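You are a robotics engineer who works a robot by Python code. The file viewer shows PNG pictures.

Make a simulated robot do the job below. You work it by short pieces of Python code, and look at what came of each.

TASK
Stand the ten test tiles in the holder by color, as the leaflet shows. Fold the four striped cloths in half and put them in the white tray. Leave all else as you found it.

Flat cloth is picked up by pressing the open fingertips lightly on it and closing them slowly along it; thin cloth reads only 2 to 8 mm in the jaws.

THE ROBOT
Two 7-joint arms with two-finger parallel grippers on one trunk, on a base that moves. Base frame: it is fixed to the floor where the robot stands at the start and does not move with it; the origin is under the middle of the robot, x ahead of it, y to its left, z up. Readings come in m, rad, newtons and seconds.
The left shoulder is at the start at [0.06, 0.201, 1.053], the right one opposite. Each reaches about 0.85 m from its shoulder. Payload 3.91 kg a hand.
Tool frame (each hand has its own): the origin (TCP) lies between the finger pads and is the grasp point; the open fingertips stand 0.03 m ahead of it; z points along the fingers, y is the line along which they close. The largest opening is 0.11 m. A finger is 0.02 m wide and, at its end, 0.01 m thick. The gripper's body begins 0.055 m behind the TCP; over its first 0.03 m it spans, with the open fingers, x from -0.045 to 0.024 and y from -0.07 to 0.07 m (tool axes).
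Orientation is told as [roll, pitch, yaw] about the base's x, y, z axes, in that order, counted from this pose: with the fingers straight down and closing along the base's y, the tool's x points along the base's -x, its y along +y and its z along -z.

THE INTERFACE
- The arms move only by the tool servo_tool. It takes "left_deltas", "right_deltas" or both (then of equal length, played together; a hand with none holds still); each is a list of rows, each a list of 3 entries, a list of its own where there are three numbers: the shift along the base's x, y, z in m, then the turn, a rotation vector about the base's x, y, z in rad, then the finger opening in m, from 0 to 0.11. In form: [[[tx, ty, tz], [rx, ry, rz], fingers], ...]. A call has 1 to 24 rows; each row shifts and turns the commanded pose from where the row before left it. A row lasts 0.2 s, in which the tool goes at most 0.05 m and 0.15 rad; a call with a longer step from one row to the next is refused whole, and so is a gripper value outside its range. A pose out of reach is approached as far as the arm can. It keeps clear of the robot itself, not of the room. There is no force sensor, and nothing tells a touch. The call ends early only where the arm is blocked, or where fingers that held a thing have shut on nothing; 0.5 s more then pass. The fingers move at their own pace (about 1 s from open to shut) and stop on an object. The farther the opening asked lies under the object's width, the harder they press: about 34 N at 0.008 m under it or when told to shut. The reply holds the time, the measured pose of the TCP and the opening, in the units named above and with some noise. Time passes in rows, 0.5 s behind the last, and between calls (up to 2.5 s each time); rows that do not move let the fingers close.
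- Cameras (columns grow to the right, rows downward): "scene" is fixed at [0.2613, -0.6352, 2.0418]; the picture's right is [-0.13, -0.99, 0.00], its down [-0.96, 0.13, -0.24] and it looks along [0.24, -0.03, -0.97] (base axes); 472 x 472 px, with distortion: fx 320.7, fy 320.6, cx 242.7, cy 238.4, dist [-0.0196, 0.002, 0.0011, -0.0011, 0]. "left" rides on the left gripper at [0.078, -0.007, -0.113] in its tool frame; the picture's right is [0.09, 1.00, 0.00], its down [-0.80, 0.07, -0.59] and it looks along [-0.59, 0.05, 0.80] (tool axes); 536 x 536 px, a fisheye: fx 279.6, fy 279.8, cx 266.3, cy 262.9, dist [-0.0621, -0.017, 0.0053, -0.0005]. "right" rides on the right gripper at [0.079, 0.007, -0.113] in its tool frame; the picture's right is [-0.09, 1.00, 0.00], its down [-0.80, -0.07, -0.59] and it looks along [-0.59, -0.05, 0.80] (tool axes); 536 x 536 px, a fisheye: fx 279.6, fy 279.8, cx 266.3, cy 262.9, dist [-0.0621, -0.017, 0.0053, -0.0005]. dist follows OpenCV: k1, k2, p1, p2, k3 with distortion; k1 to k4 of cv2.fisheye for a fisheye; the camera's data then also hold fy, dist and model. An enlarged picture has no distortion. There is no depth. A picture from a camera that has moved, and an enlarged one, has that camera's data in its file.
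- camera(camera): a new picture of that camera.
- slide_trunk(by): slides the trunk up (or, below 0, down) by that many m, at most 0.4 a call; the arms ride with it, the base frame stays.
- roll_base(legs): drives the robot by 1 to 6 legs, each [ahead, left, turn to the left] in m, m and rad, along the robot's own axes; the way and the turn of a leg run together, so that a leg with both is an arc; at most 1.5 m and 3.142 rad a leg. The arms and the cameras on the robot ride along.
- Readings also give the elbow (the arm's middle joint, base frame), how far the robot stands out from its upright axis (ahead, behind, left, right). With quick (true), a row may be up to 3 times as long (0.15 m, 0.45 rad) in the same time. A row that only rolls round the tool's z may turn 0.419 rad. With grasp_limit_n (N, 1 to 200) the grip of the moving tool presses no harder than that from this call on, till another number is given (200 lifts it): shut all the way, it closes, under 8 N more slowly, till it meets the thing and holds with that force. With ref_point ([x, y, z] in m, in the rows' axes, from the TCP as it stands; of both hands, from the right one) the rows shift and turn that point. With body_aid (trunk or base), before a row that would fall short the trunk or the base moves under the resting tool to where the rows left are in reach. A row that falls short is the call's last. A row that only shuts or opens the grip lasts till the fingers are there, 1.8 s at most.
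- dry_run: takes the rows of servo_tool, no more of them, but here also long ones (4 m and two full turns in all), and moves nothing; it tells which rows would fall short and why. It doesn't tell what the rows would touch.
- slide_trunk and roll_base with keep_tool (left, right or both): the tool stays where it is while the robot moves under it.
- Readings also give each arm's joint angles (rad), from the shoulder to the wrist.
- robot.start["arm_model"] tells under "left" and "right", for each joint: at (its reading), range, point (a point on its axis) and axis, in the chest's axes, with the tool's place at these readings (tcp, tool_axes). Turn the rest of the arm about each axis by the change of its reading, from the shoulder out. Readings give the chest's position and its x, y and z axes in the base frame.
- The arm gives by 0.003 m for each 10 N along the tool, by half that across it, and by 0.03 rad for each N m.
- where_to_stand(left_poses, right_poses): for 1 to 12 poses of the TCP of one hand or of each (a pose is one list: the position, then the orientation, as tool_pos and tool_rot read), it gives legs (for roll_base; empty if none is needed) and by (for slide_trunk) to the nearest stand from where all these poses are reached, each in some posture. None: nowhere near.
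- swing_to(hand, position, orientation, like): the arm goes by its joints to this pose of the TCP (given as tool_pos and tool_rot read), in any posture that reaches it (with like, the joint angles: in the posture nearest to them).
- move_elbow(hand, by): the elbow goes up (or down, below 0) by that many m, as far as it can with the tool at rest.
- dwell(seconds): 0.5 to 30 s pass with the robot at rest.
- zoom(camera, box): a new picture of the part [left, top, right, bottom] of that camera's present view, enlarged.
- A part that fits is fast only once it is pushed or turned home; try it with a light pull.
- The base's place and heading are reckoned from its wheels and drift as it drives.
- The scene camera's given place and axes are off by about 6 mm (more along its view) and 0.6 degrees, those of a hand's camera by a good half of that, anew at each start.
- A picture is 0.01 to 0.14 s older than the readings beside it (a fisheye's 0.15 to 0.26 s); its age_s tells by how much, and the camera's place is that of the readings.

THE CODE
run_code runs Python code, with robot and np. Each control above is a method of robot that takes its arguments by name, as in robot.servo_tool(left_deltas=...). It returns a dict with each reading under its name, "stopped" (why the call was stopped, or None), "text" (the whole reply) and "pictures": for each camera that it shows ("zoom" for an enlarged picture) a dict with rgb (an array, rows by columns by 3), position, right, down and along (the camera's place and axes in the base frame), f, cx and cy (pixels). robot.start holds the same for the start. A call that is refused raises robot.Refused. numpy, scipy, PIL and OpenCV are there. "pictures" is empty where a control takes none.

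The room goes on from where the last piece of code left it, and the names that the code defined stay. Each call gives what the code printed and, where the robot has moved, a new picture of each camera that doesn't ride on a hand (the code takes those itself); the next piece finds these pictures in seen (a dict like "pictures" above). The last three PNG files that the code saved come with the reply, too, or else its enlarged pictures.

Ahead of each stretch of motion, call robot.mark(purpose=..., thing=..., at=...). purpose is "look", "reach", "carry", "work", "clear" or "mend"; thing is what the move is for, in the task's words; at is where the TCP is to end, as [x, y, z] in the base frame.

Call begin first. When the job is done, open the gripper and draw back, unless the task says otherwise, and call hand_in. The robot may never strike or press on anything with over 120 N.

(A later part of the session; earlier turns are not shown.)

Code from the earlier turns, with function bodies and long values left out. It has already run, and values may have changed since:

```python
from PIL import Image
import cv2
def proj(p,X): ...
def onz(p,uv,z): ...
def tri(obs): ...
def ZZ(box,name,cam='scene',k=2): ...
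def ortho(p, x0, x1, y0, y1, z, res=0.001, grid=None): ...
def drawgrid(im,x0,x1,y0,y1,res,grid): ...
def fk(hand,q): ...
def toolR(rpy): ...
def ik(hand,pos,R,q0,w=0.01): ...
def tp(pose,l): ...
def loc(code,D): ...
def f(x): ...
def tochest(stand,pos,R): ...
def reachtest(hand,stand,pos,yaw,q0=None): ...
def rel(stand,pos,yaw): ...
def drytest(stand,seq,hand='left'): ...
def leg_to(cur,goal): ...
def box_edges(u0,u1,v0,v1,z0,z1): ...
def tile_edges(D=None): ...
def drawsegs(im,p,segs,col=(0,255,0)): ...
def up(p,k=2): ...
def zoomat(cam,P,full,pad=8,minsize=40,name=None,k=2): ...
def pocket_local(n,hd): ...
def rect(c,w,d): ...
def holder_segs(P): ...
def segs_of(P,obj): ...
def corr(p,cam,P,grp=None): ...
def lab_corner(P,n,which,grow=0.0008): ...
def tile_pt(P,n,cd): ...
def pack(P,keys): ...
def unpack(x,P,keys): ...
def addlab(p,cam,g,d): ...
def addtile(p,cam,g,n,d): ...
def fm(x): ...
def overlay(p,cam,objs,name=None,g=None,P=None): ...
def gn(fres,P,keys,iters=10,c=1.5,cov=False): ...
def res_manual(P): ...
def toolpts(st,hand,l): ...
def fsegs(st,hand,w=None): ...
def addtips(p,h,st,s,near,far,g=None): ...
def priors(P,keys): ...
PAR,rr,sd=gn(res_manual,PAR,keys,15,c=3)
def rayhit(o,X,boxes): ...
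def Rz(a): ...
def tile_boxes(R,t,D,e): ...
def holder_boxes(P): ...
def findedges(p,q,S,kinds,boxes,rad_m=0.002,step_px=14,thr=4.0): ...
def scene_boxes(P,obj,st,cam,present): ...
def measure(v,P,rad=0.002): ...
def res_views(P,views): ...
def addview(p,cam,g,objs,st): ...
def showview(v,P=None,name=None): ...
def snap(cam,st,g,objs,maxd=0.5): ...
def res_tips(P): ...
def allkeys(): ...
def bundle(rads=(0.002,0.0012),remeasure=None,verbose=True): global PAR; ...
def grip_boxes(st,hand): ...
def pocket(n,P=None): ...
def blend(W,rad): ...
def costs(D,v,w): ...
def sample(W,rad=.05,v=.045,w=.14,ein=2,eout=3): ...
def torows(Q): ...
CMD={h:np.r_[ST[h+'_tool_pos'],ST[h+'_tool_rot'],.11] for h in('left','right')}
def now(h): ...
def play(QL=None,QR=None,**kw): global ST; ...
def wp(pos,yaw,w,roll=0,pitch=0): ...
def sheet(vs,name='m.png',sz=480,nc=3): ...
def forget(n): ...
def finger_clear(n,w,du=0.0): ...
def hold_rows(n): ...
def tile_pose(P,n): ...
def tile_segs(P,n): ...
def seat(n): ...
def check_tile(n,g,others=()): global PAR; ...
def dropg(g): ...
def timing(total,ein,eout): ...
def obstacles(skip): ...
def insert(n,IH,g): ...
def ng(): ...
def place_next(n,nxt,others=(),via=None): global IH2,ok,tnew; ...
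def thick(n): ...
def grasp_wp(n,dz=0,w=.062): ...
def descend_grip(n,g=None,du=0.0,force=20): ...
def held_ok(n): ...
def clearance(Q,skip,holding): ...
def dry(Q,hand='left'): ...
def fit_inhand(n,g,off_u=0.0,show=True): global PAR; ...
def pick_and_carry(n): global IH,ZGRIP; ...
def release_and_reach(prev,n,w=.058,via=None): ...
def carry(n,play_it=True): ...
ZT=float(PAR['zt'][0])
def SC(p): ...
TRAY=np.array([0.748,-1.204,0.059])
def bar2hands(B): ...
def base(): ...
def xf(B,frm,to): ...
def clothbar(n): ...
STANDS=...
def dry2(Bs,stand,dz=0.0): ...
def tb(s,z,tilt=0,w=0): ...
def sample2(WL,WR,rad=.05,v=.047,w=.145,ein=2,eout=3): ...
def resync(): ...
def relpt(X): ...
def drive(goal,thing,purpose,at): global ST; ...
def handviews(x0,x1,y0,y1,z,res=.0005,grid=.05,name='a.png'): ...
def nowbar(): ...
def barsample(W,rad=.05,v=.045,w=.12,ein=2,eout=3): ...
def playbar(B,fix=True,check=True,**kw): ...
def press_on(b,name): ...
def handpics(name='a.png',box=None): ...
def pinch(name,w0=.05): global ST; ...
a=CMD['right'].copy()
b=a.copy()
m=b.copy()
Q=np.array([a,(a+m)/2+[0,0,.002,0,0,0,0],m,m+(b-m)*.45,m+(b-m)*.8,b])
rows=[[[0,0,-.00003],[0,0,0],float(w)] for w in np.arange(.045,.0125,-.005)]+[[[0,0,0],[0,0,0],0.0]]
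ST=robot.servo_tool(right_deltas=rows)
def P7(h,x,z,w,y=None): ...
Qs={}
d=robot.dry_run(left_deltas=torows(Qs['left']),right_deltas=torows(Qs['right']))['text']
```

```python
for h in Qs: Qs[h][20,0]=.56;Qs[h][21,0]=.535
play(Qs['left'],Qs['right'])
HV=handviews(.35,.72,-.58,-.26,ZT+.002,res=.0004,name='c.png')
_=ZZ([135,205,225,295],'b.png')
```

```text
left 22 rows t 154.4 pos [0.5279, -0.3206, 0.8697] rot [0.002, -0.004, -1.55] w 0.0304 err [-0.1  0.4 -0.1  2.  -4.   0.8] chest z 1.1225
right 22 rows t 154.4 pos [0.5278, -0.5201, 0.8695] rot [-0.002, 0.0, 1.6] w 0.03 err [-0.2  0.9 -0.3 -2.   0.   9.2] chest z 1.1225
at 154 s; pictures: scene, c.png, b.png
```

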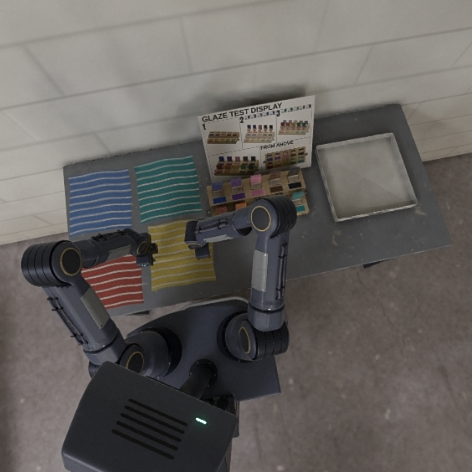

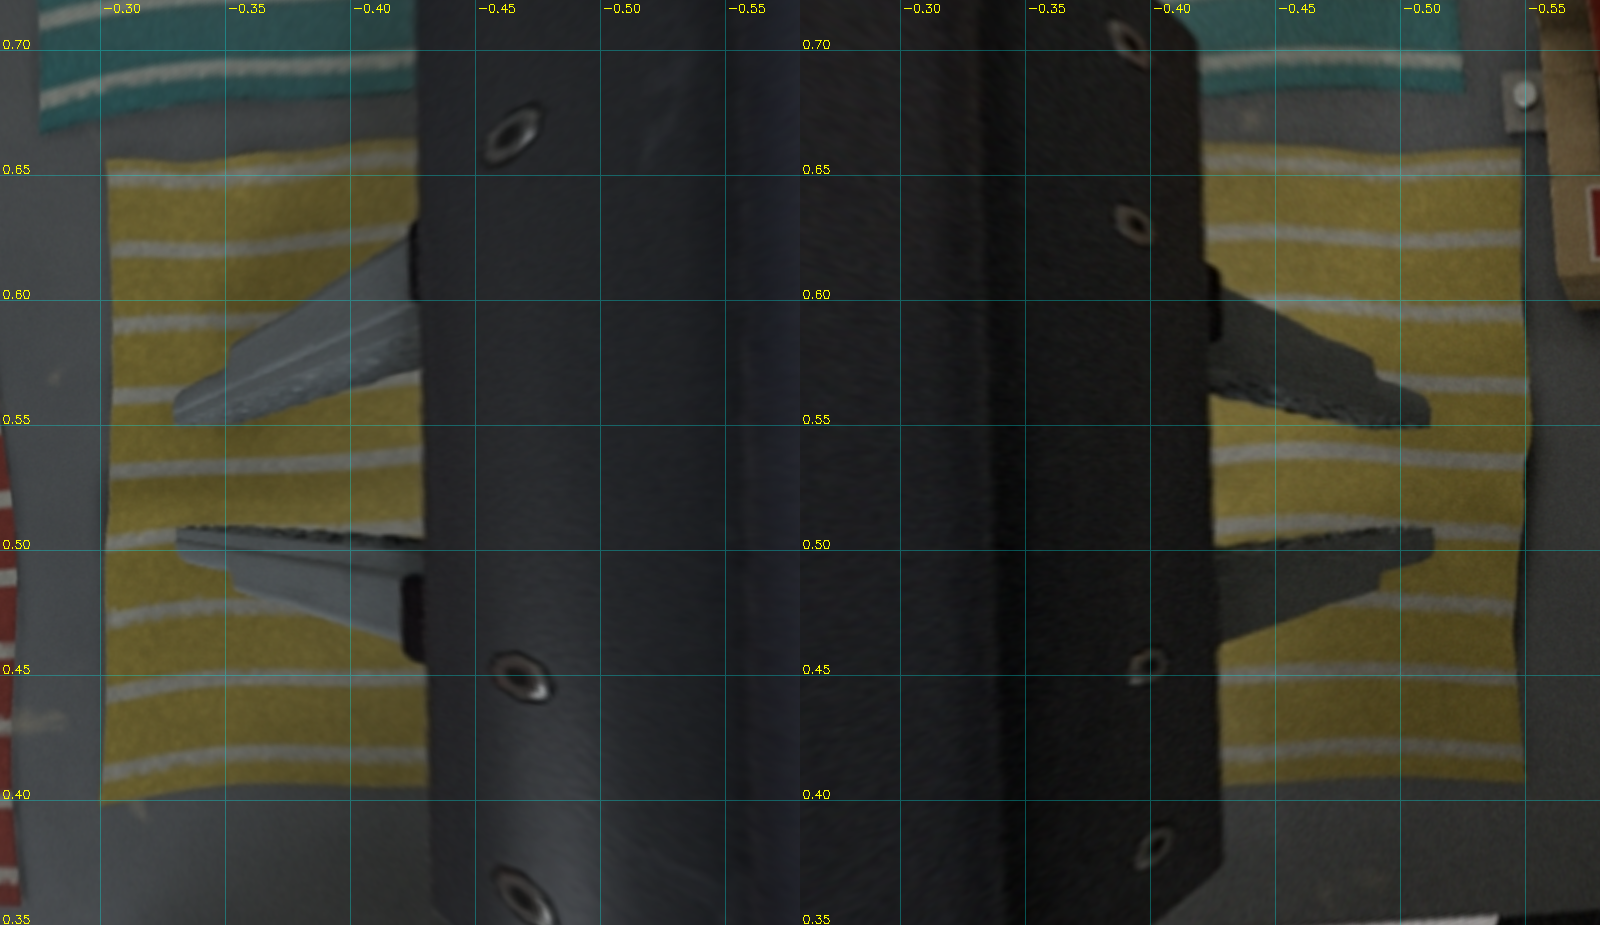

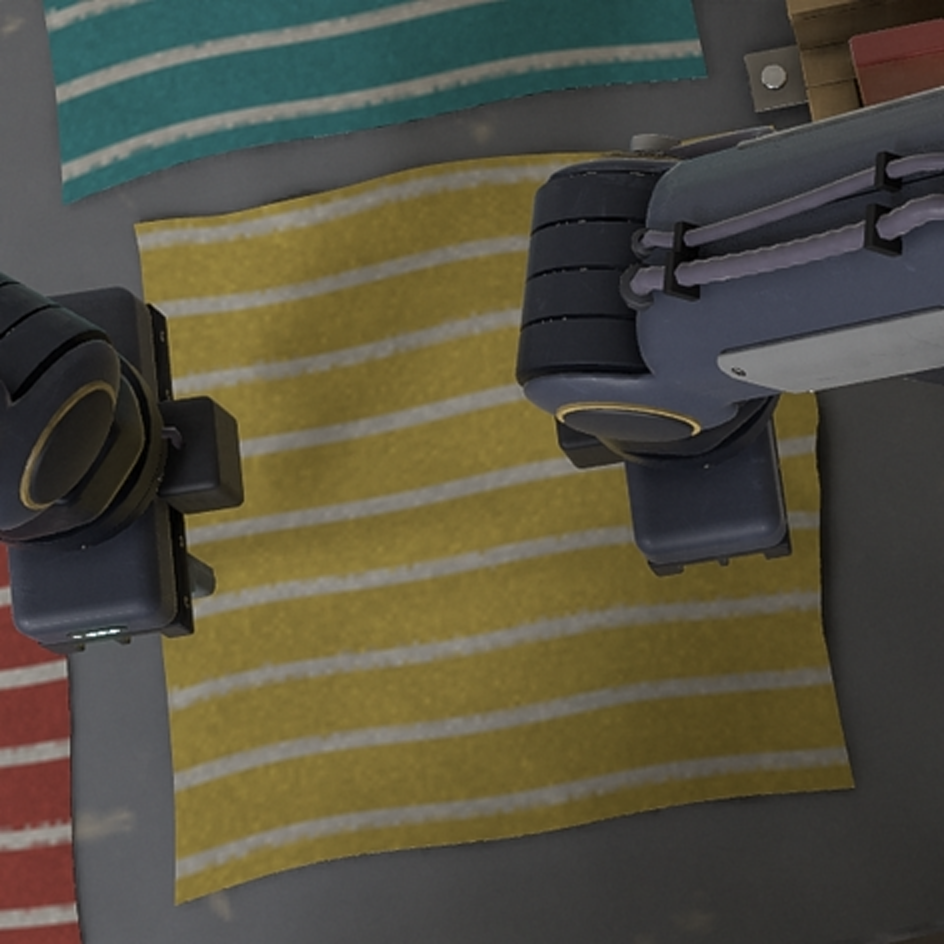

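```python
def press_short(b,name,purpose='reach'):
    a=nowbar();B=[a]
    for f,fz in((.4,.15),(.85,.42),(1,.68),(1,.85),(1,.95),(1,1)):
        q=a+(b-a)*f;q[2]=a[2]+(b[2]-a[2])*fz;B.append(q)
    robot.mark(purpose=purpose,thing=name+' striped cloth',at=[float(x) for x in bar2hands(b)[0][0,:3]])
    return playbar(np.array(B))
def pinch(name,w0=.03):
    global ST
    ws=list(np.arange(w0-.004,.0135,-.004))
    rows=[[[0,0,-.00003],[0,0,0],float(w)] for w in ws]+[[[0,0,0],[0,0,0],0.0]]
    robot.mark(purpose='work',thing=name+' striped cloth',at=[float(x) for x in ST['left_tool_pos']])
    ST=robot.servo_tool(left_deltas=rows,right_deltas=rows,grasp_limit_n=25)
    for h in CMD: CMD[h][6]=0.0;CMD[h][2]-=.00003*len(ws)
    print(ST['stopped'],ST['clock'],ST['left_width'],ST['right_width'],ST['left_tool_pos'],ST['right_tool_pos'])
PIN=np.array([.533,-.4275,ZT+.029,.018,0,.098,.03])
press_short(PIN,'yellow')
pinch('yellow')
handpics('a.png',[130,80,410,360])
handpics('c.png',[225,170,325,270])
```

```text
left 6 rows t 155.8 pos [0.5311, -0.3289, 0.8317] rot [0.0, -0.004, -1.55] w 0.0304 err [-0.1  0.6  2.9  0.  -4.   2.8] chest z 1.1229
right 6 rows t 155.8 pos [0.5344, -0.5261, 0.8317] rot [0.0, 0.002, 1.592] w 0.03 err [-0.4 -0.6  2.9  0.   2.   3.2] chest z 1.1229
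None 159.0 0.0023 0.0026 [0.5316, -0.3292, 0.8317] [0.5344, -0.5254, 0.8315]
at 159 s; pictures: scene, a.png, c.png
```

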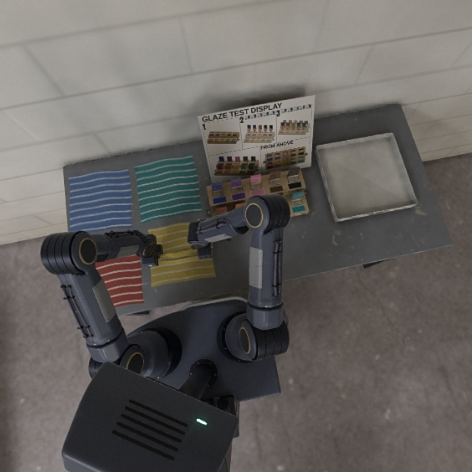

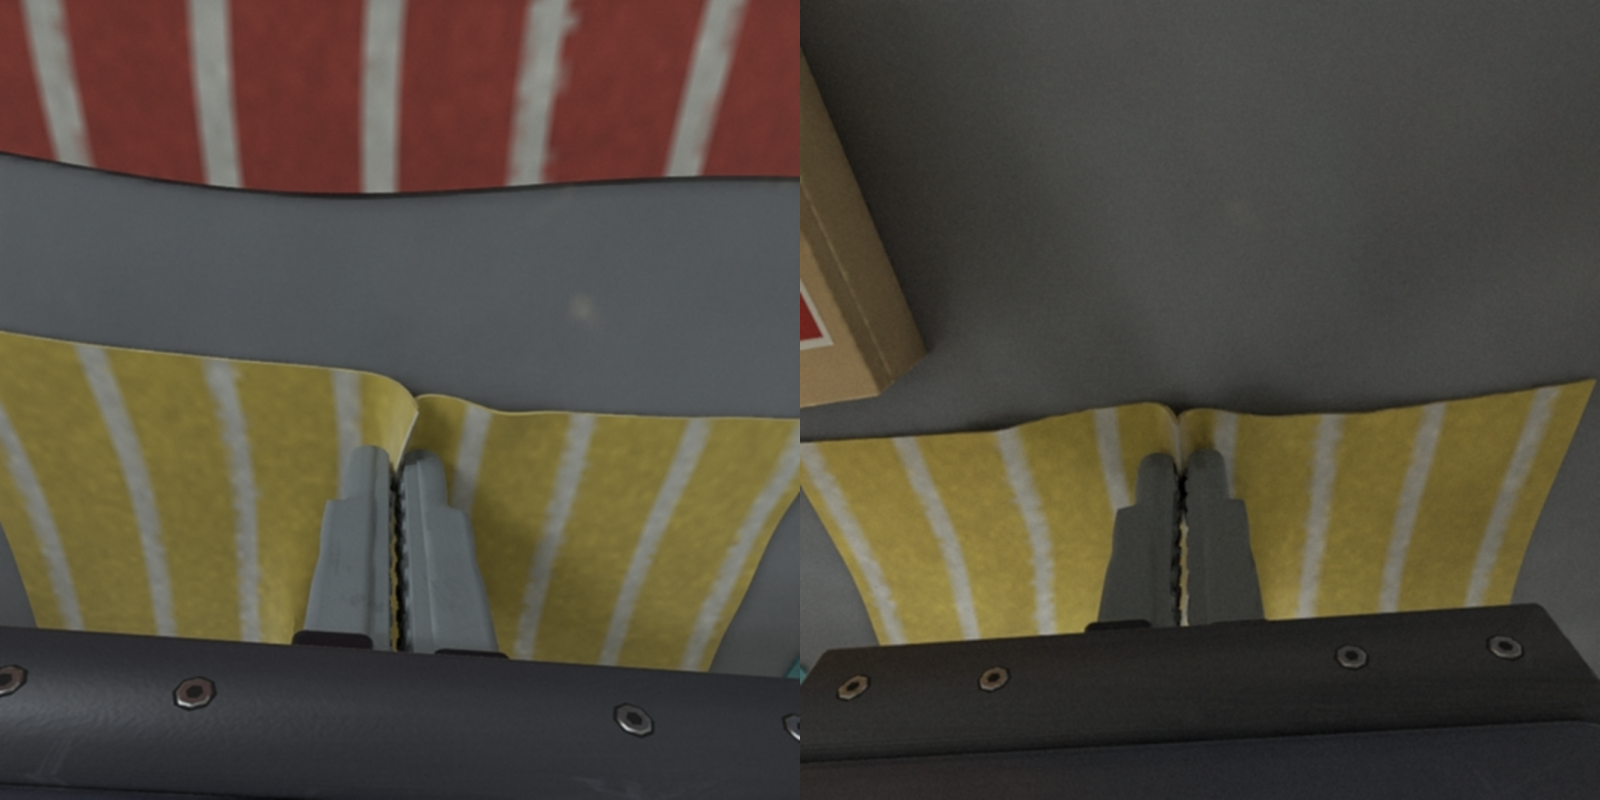

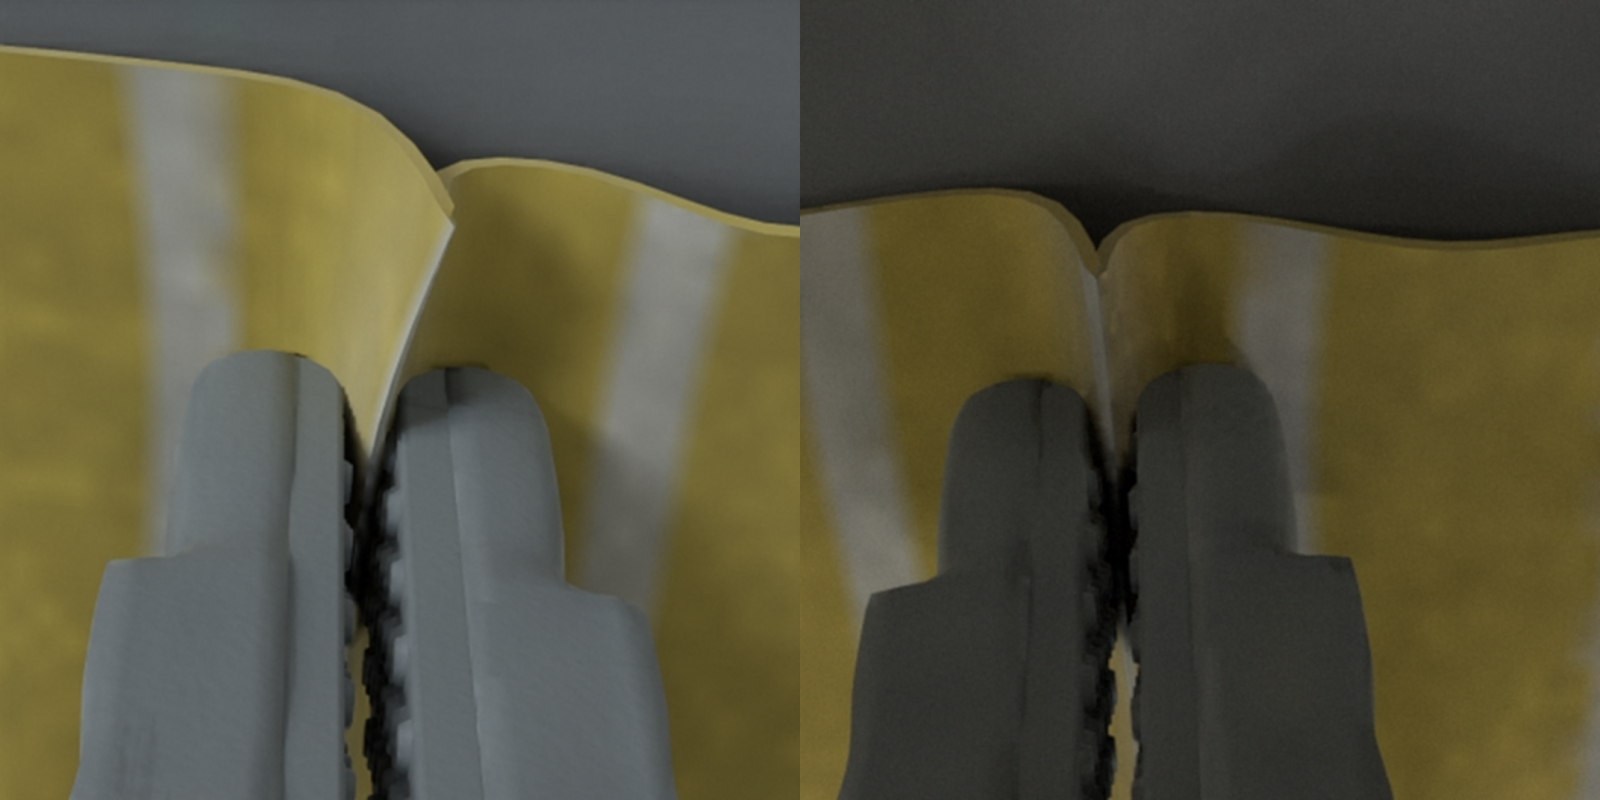

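```python
print(ST['clock'],ST['left_width'],ST['right_width'])
def cmdbar():
    l,r=CMD['left'],CMD['right'];d=l[:3]-r[:3]
    return np.r_[(l[:3]+r[:3])/2,np.arctan2(-d[0],d[1]),(r[3]-l[3])/2,np.linalg.norm(d[:2])/2,l[6]]
def lift(name,zc=1.06,xrel=.39):
    a=cmdbar();e=xf([xrel,0,zc,0,0,a[5],0],np.zeros(3),base())[0]
    m=a.copy();m[2]+=.15;m[:2]+=(e-a)[:2]*.12
    B=barsample([a,m,e],rad=.07,v=.03)
    robot.mark(purpose='work',thing=name+' striped cloth',at=[float(x) for x in bar2hands(e)[0][0,:3]])
    return playbar(B,fix=False)
def lift_here(name,zc=1.06):
    a=cmdbar();e=a.copy();e[2]=zc
    robot.mark(purpose='work',thing=name+' striped cloth',at=[float(x) for x in bar2hands(e)[0][0,:3]])
    return playbar(barsample([a,e],v=.03),fix=False)
lift_here('yellow')
handpics('a.png')
_=ZZ([125,190,235,300],'b.png')
```

```text
159.0 0.0023 0.0026
left 12 rows t 161.8 pos [0.5311, -0.329, 1.0602] rot [0.004, 0.0, -1.557] w 0.0023 err [-0.1  0.5  0.2  4.   0.  -4.2] chest z 1.1222
right 12 rows t 161.8 pos [0.535, -0.5255, 1.0607] rot [0.004, 0.007, 1.585] w 0.0026 err [ 0.2 -0.   0.7  4.   7.  -3.8] chest z 1.1222
at 162 s; pictures: scene, a.png, b.png
```

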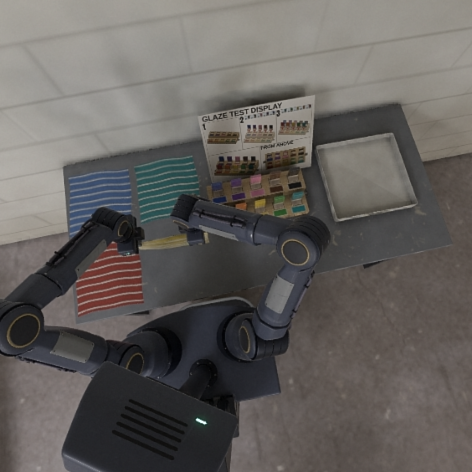

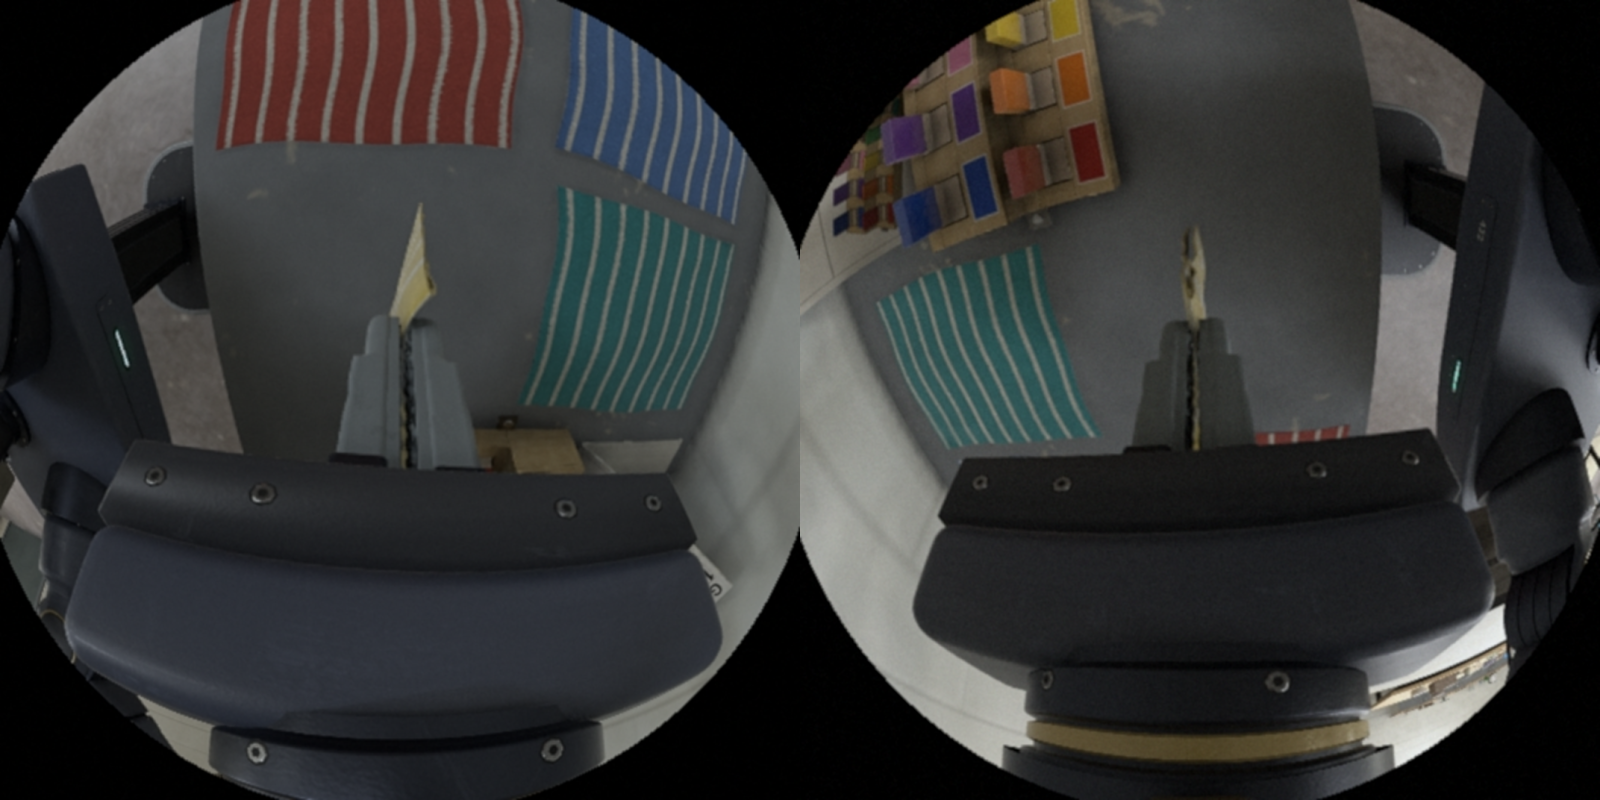

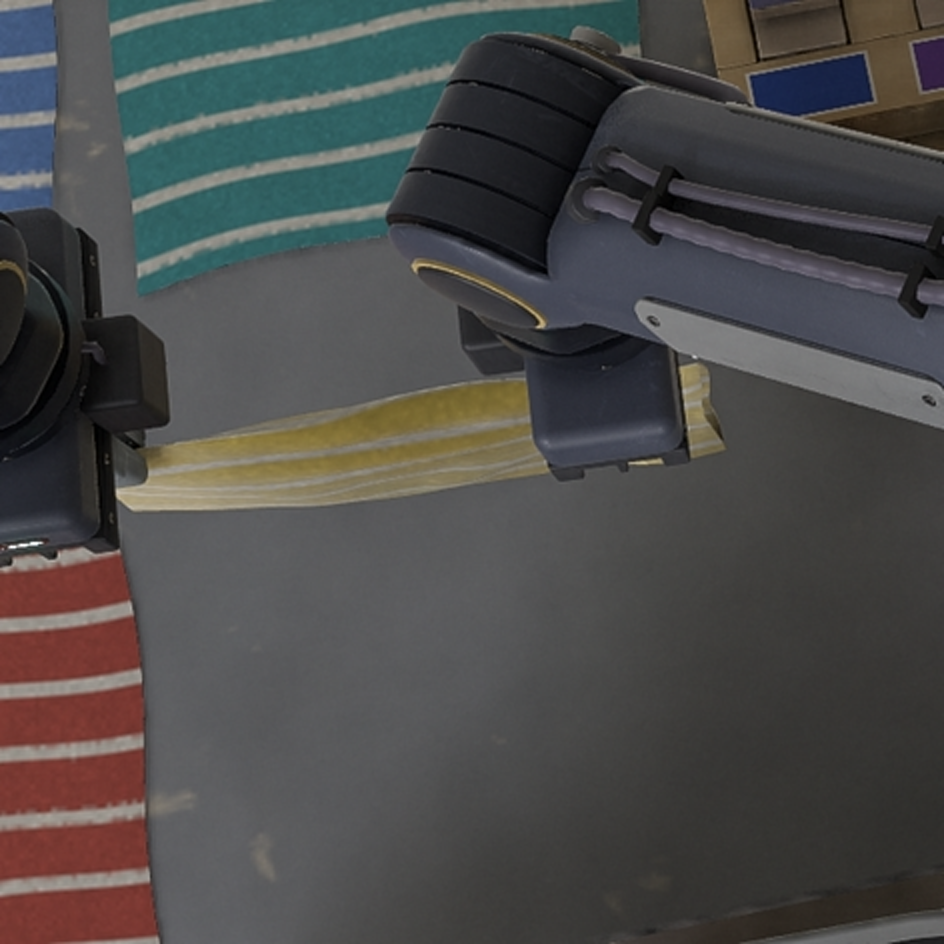

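```python
STANDS['tray']=np.array([.27,-1.135,0.0])
drive(STANDS['tray'],'yellow striped cloth','carry',[.755,-1.105,.84])
def trayrect(T,h,g=0.0):
    c=np.array([[-.165-g,.17+g,h],[-.165-g,-.17-g,h],[.165+g,-.17-g,h],[.165+g,.17+g,h]]);X=tp([*T,ZT],c)
    return [(X[i],X[(i+1)%4]) for i in range(4)]
def trayviews(T,name='a.png',z=.035):
    x0,x1,y0,y1,res=.53,.97,-1.43,-.98,.0006;ims=[];out={}
    for h in('left','right'):
        q=corr(robot.camera(camera=h)['pictures'][h],h,PAR);out[h]=q
        im=ortho(q,x0,x1,y0,y1,ZT+z,res,.05)
        for a,b in trayrect(T,z): cv2.line(im,(int((y1-a[1])/res),int((x1-a[0])/res)),(int((y1-b[1])/res),int((x1-b[0])/res)),(255,0,0),1,cv2.LINE_AA)
        ims.append(im)
    Image.fromarray(np.hstack(ims)).save(name);return out
TV=trayviews(TRAY);handpics('b.png')
```

```text
drove [ 0.124 -0.652 -0.042] -> [ 0.2632 -1.1158  0.006 ] None t 165.8 0.0023 0.0026
at 167 s; pictures: scene, a.png, b.png
```

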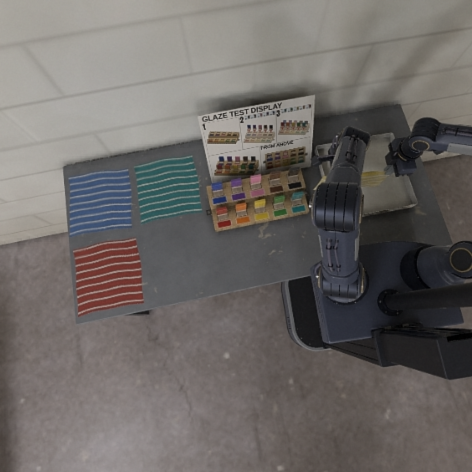

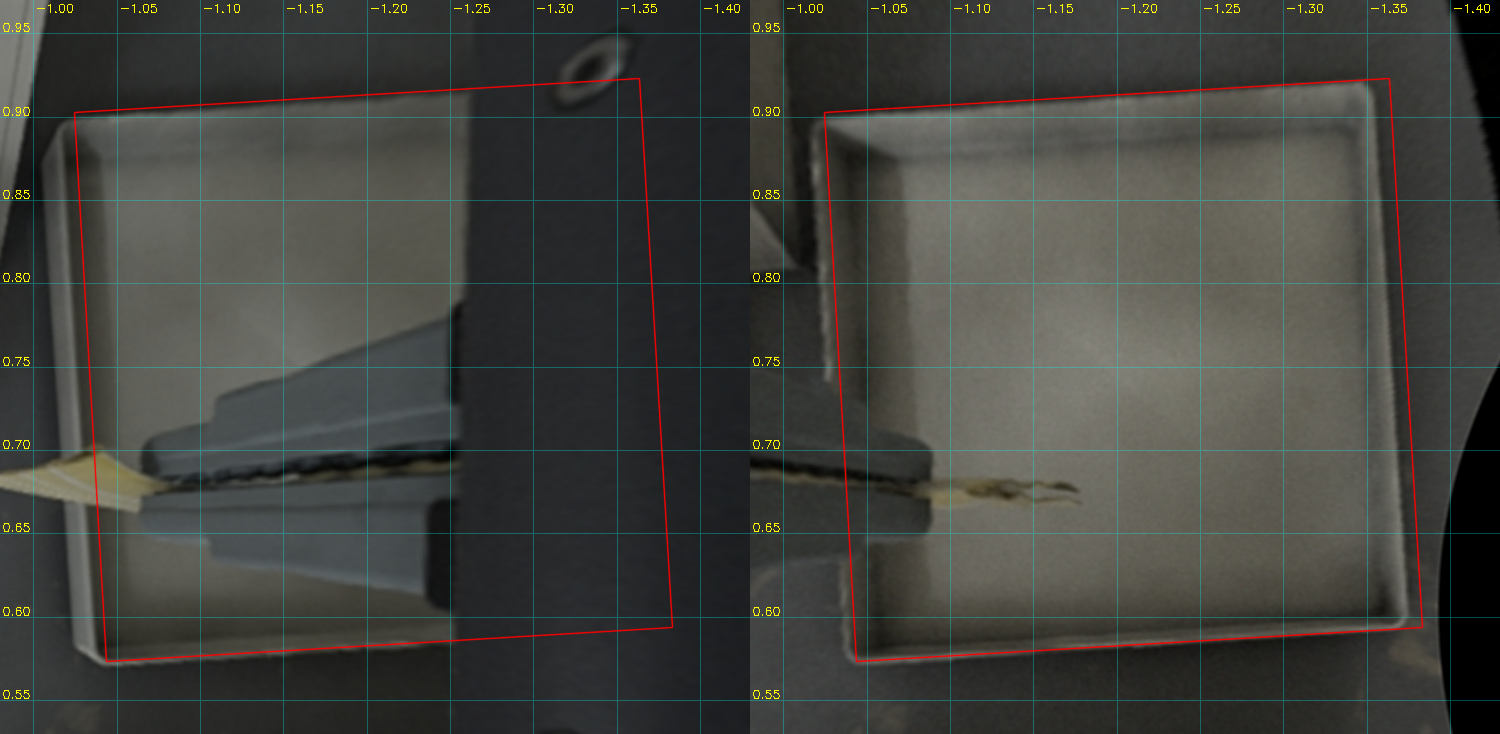

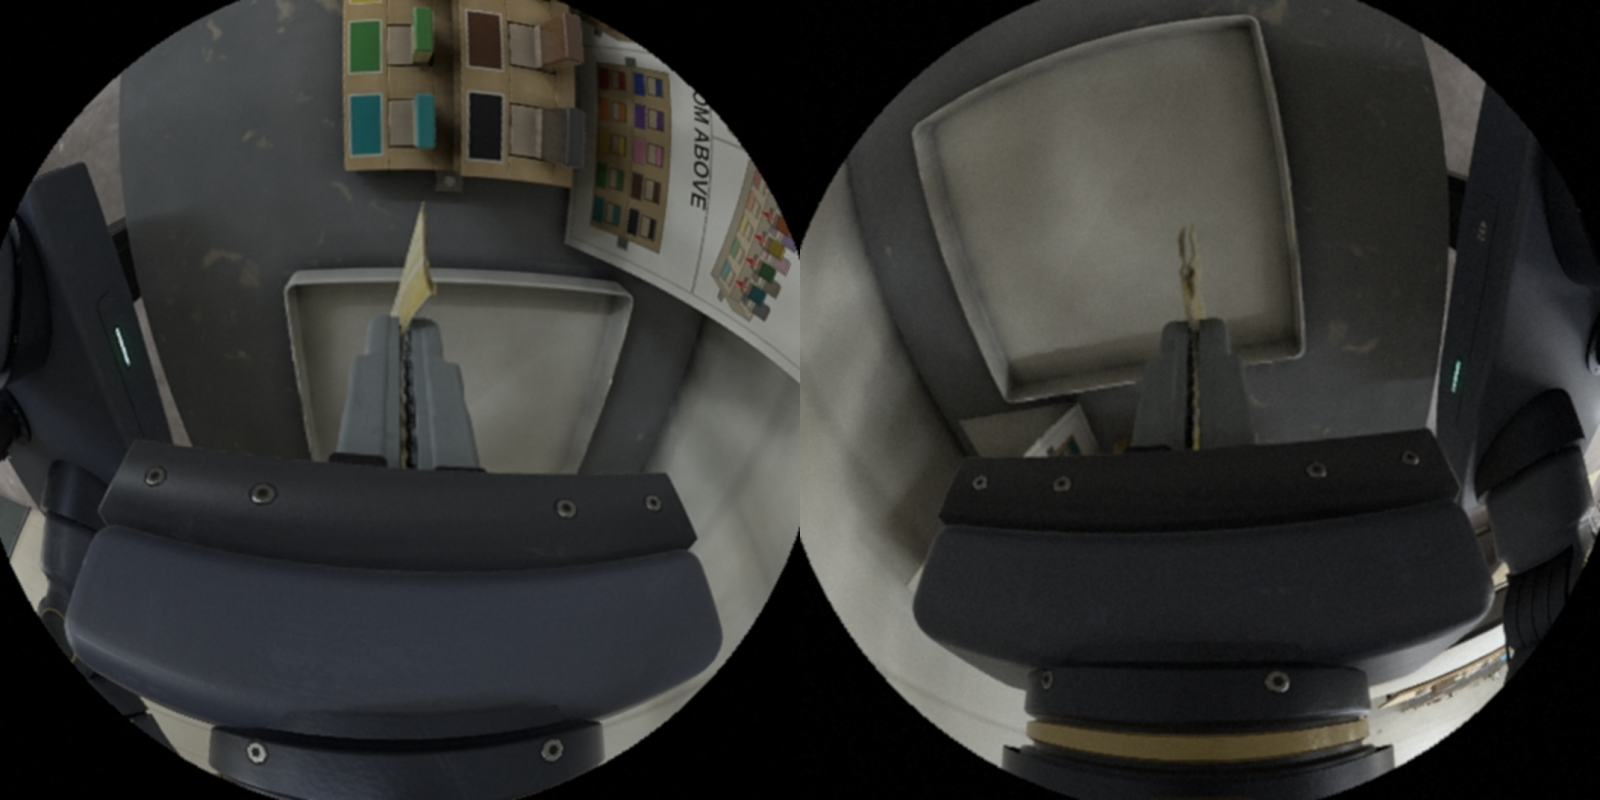

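```python
def tipbar(T,s,h,tilt,sg,z0,d,w=0.0,dv=0.0):
    u=np.array([np.cos(T[2]),np.sin(T[2])]);v=np.array([-u[1],u[0]])
    return np.r_[T[:2]+sg*(s+.03*np.sin(tilt))*u+dv*v,z0+h+.03*np.cos(tilt),T[2],sg*tilt,d,w]
def laypath(T,sg,z0,dv=0.0,ds=0.0):
    a=cmdbar();d=a[5]
    tb=lambda s,h,t:tipbar(T,s+ds,h,t,sg,z0,d,0.0,dv)
    p1=tb(-.147,.185,0);p2=tb(-.150,.128,0)
    A=barsample([a,p1,p2],rad=.05,v=.035,eout=2)[:-1]
    pts=[(-.149,.121,0),(-.144,.113,.03),(-.134,.106,.06),(-.122,.099,.09),(-.109,.091,.13),(-.096,.082,.17),(-.083,.072,.21),(-.071,.061,.25),(-.059,.05,.29),(-.048,.039,.33),(-.038,.028,.36),(-.030,.019,.385),(-.025,.013,.40),(-.024,.012,.40)]
    return np.vstack([A,[tb(*p) for p in pts]])
T1=np.array([.746,-1.195,.06]);Z0=ZT+.004
B=laypath(T1,+1,Z0,dv=-.005);print(len(B))
robot.mark(purpose='carry',thing='yellow striped cloth',at=[float(x) for x in bar2hands(B[-1])[0][0,:3]])
playbar(B,fix=False)
handpics('a.png',[90,50,450,410])
_=ZZ([305,120,425,240],'b.png')
```

```text
24
left 23 rows t 171.9 pos [0.728, -1.1029, 0.8429] rot [-0.396, -0.009, -1.511] w 0.0023 err [-0.1 -0.3 -0.6  4.  -9.  -0.2] chest z 1.1228
right 23 rows t 171.9 pos [0.7405, -1.2994, 0.8433] rot [0.4, 0.005, 1.625] w 0.0026 err [ 0.6 -0.5 -0.2  0.   5.  -5.8] chest z 1.1228
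at 172 s; pictures: scene, a.png, b.png
```

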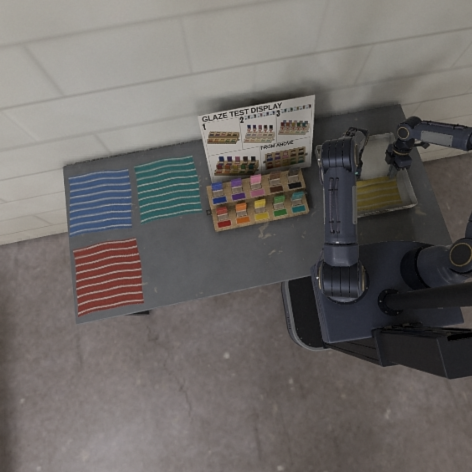

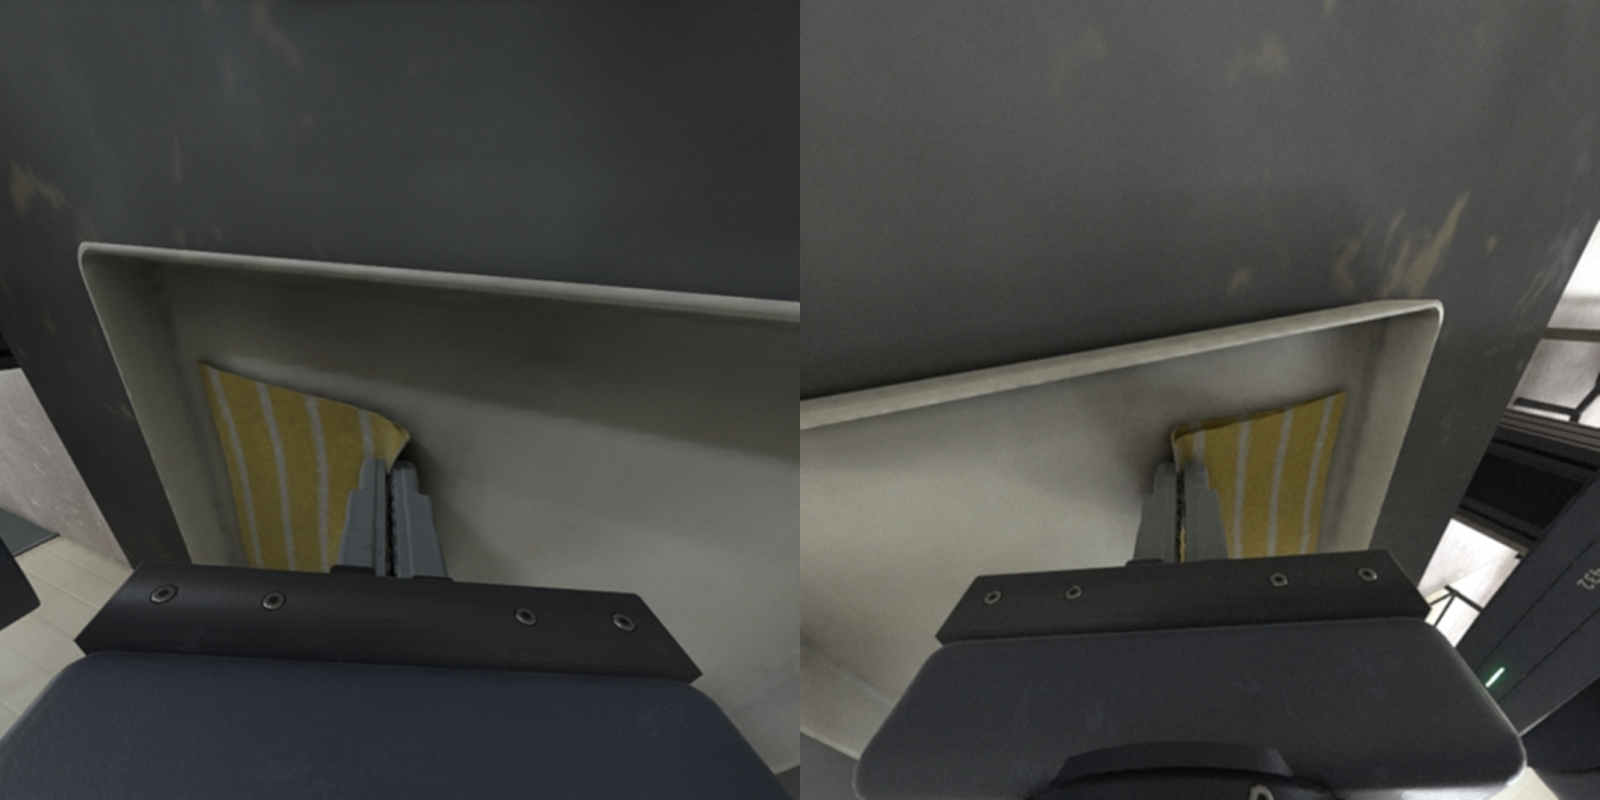

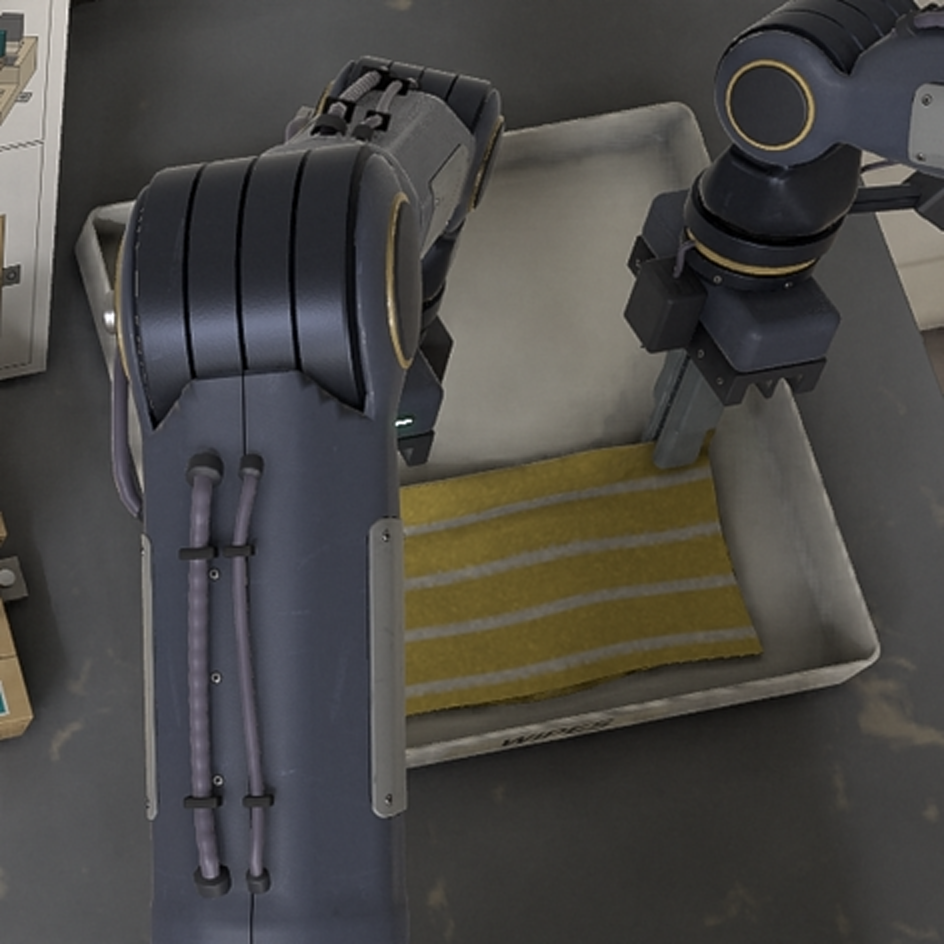

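```python
def let_go(name,sg,end):
    a=cmdbar();u=np.array([np.cos(a[3]),np.sin(a[3]),0]);t=abs(a[4]);ax=sg*np.sin(t)*u+[0,0,np.cos(t)]
    def q(al,fw,w): b=a.copy();b[:3]+=al*ax+sg*fw*u;b[6]=w;return b
    B0=[a,q(0,0,.016),q(.003,.002,.016),q(.008,.006,.016),q(.016,.011,.016),q(.028,.015,.016)]
    m=B0[-1].copy();m[2]+=.11;m[4]*=.4;m[6]=.022;m[:2]+=(end-m)[:2]*.1
    B=np.vstack([B0[:-1],barsample([B0[-1],m,end],rad=.08,ein=1)])
    robot.mark(purpose='clear',thing=name+' striped cloth',at=[float(x) for x in bar2hands(end)[0][0,:3]])
    return playbar(B,fix=False)
def ready_for(n,z=1.03):
    b=clothbar(n);b[2]=z;b[6]=.03
    return xf(b,STANDS[n],base())[0]
STANDS['red']=np.array([.10,-.37,.2])
e=ready_for('red');print(e)
let_go('yellow',+1,e)
handpics('a.png')
_=ZZ([305,120,425,240],'b.png')
```

```text
[ 0.6815 -0.9571  1.03   -0.1243  0.      0.098   0.03  ]
left 16 rows t 176.6 pos [0.6937, -0.8601, 1.0293] rot [-0.002, -0.009, -1.698] w 0.0294 err [ 0.1 -0.2 -0.7 -2.  -9.  -2.9] chest z 1.1224
right 16 rows t 176.6 pos [0.6703, -1.0542, 1.0299] rot [0.004, -0.002, 1.443] w 0.0294 err [ 1.   0.1 -0.1  4.  -2.  -3.5] chest z 1.1224
at 177 s; pictures: scene, a.png, b.png
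```

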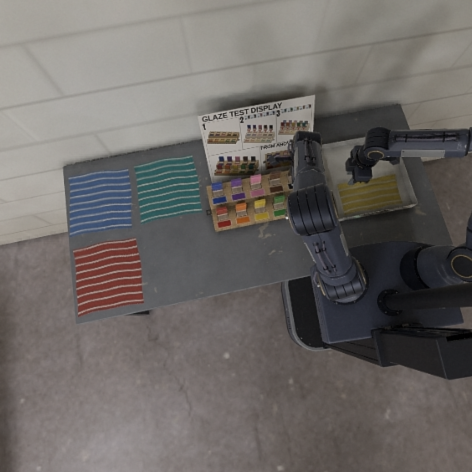

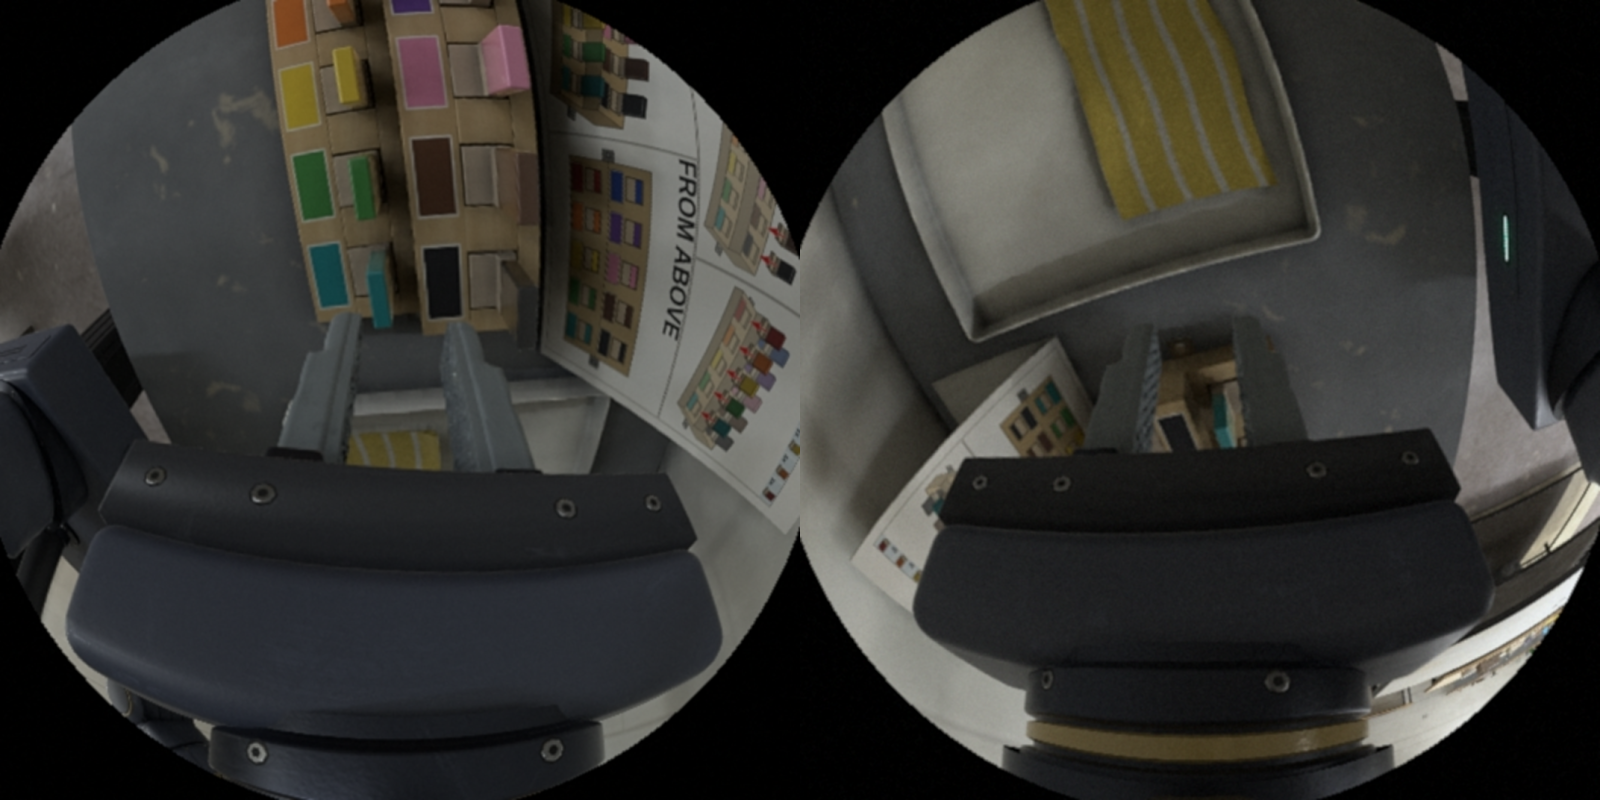

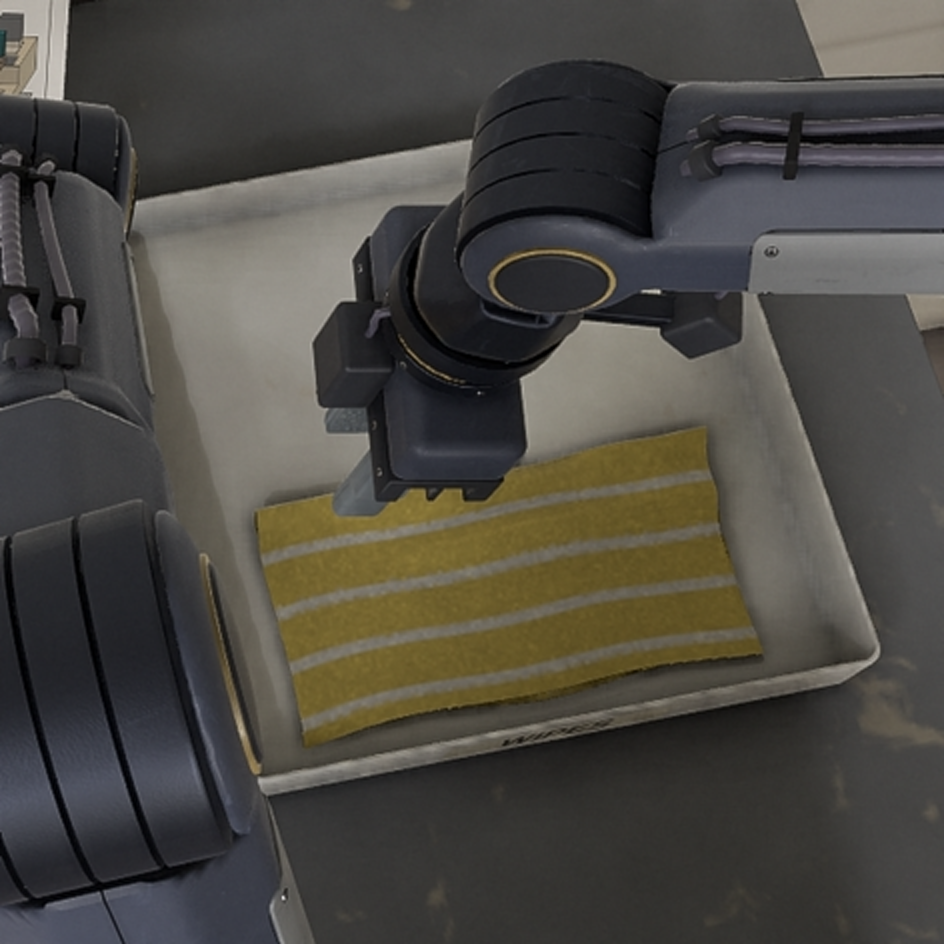

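```python
drive(STANDS['red'],'red striped cloth','reach',[.473,-.036,.83])
HV=handviews(.30,.66,-.33,.05,ZT+.002,res=.0005,name='a.png')
print(nowbar())
```

```text
drove [-0.086  0.76   0.194] -> [ 0.0972 -0.3844  0.212 ] None t 180.6 0.0294 0.0294
[ 0.4788 -0.1464  1.0299  0.0805  0.003   0.0976  0.03  ]
at 181 s; pictures: scene, a.png
```

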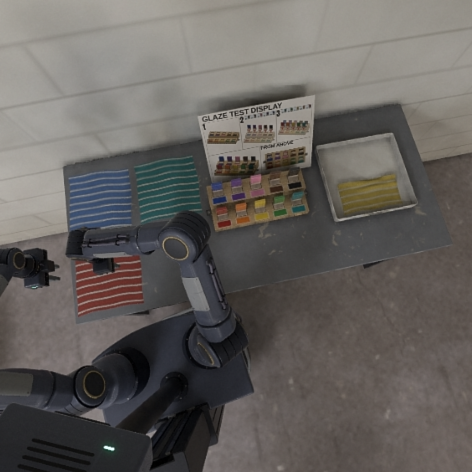

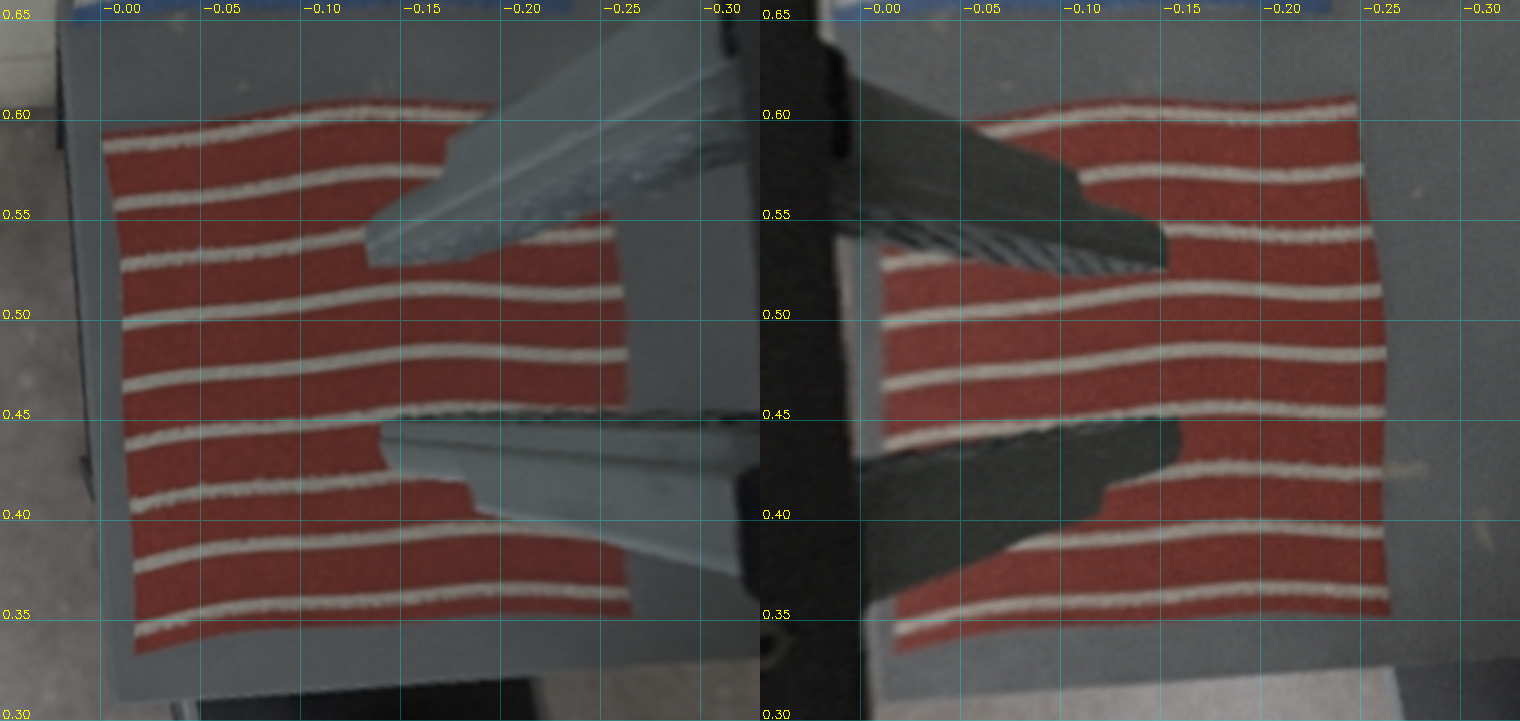

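```python
z=ZZ([305,120,425,240],'b.png')
z=ZZ([330,155,410,235],'a.png')
```

```text
at 181 s; pictures: b.png, a.png
```

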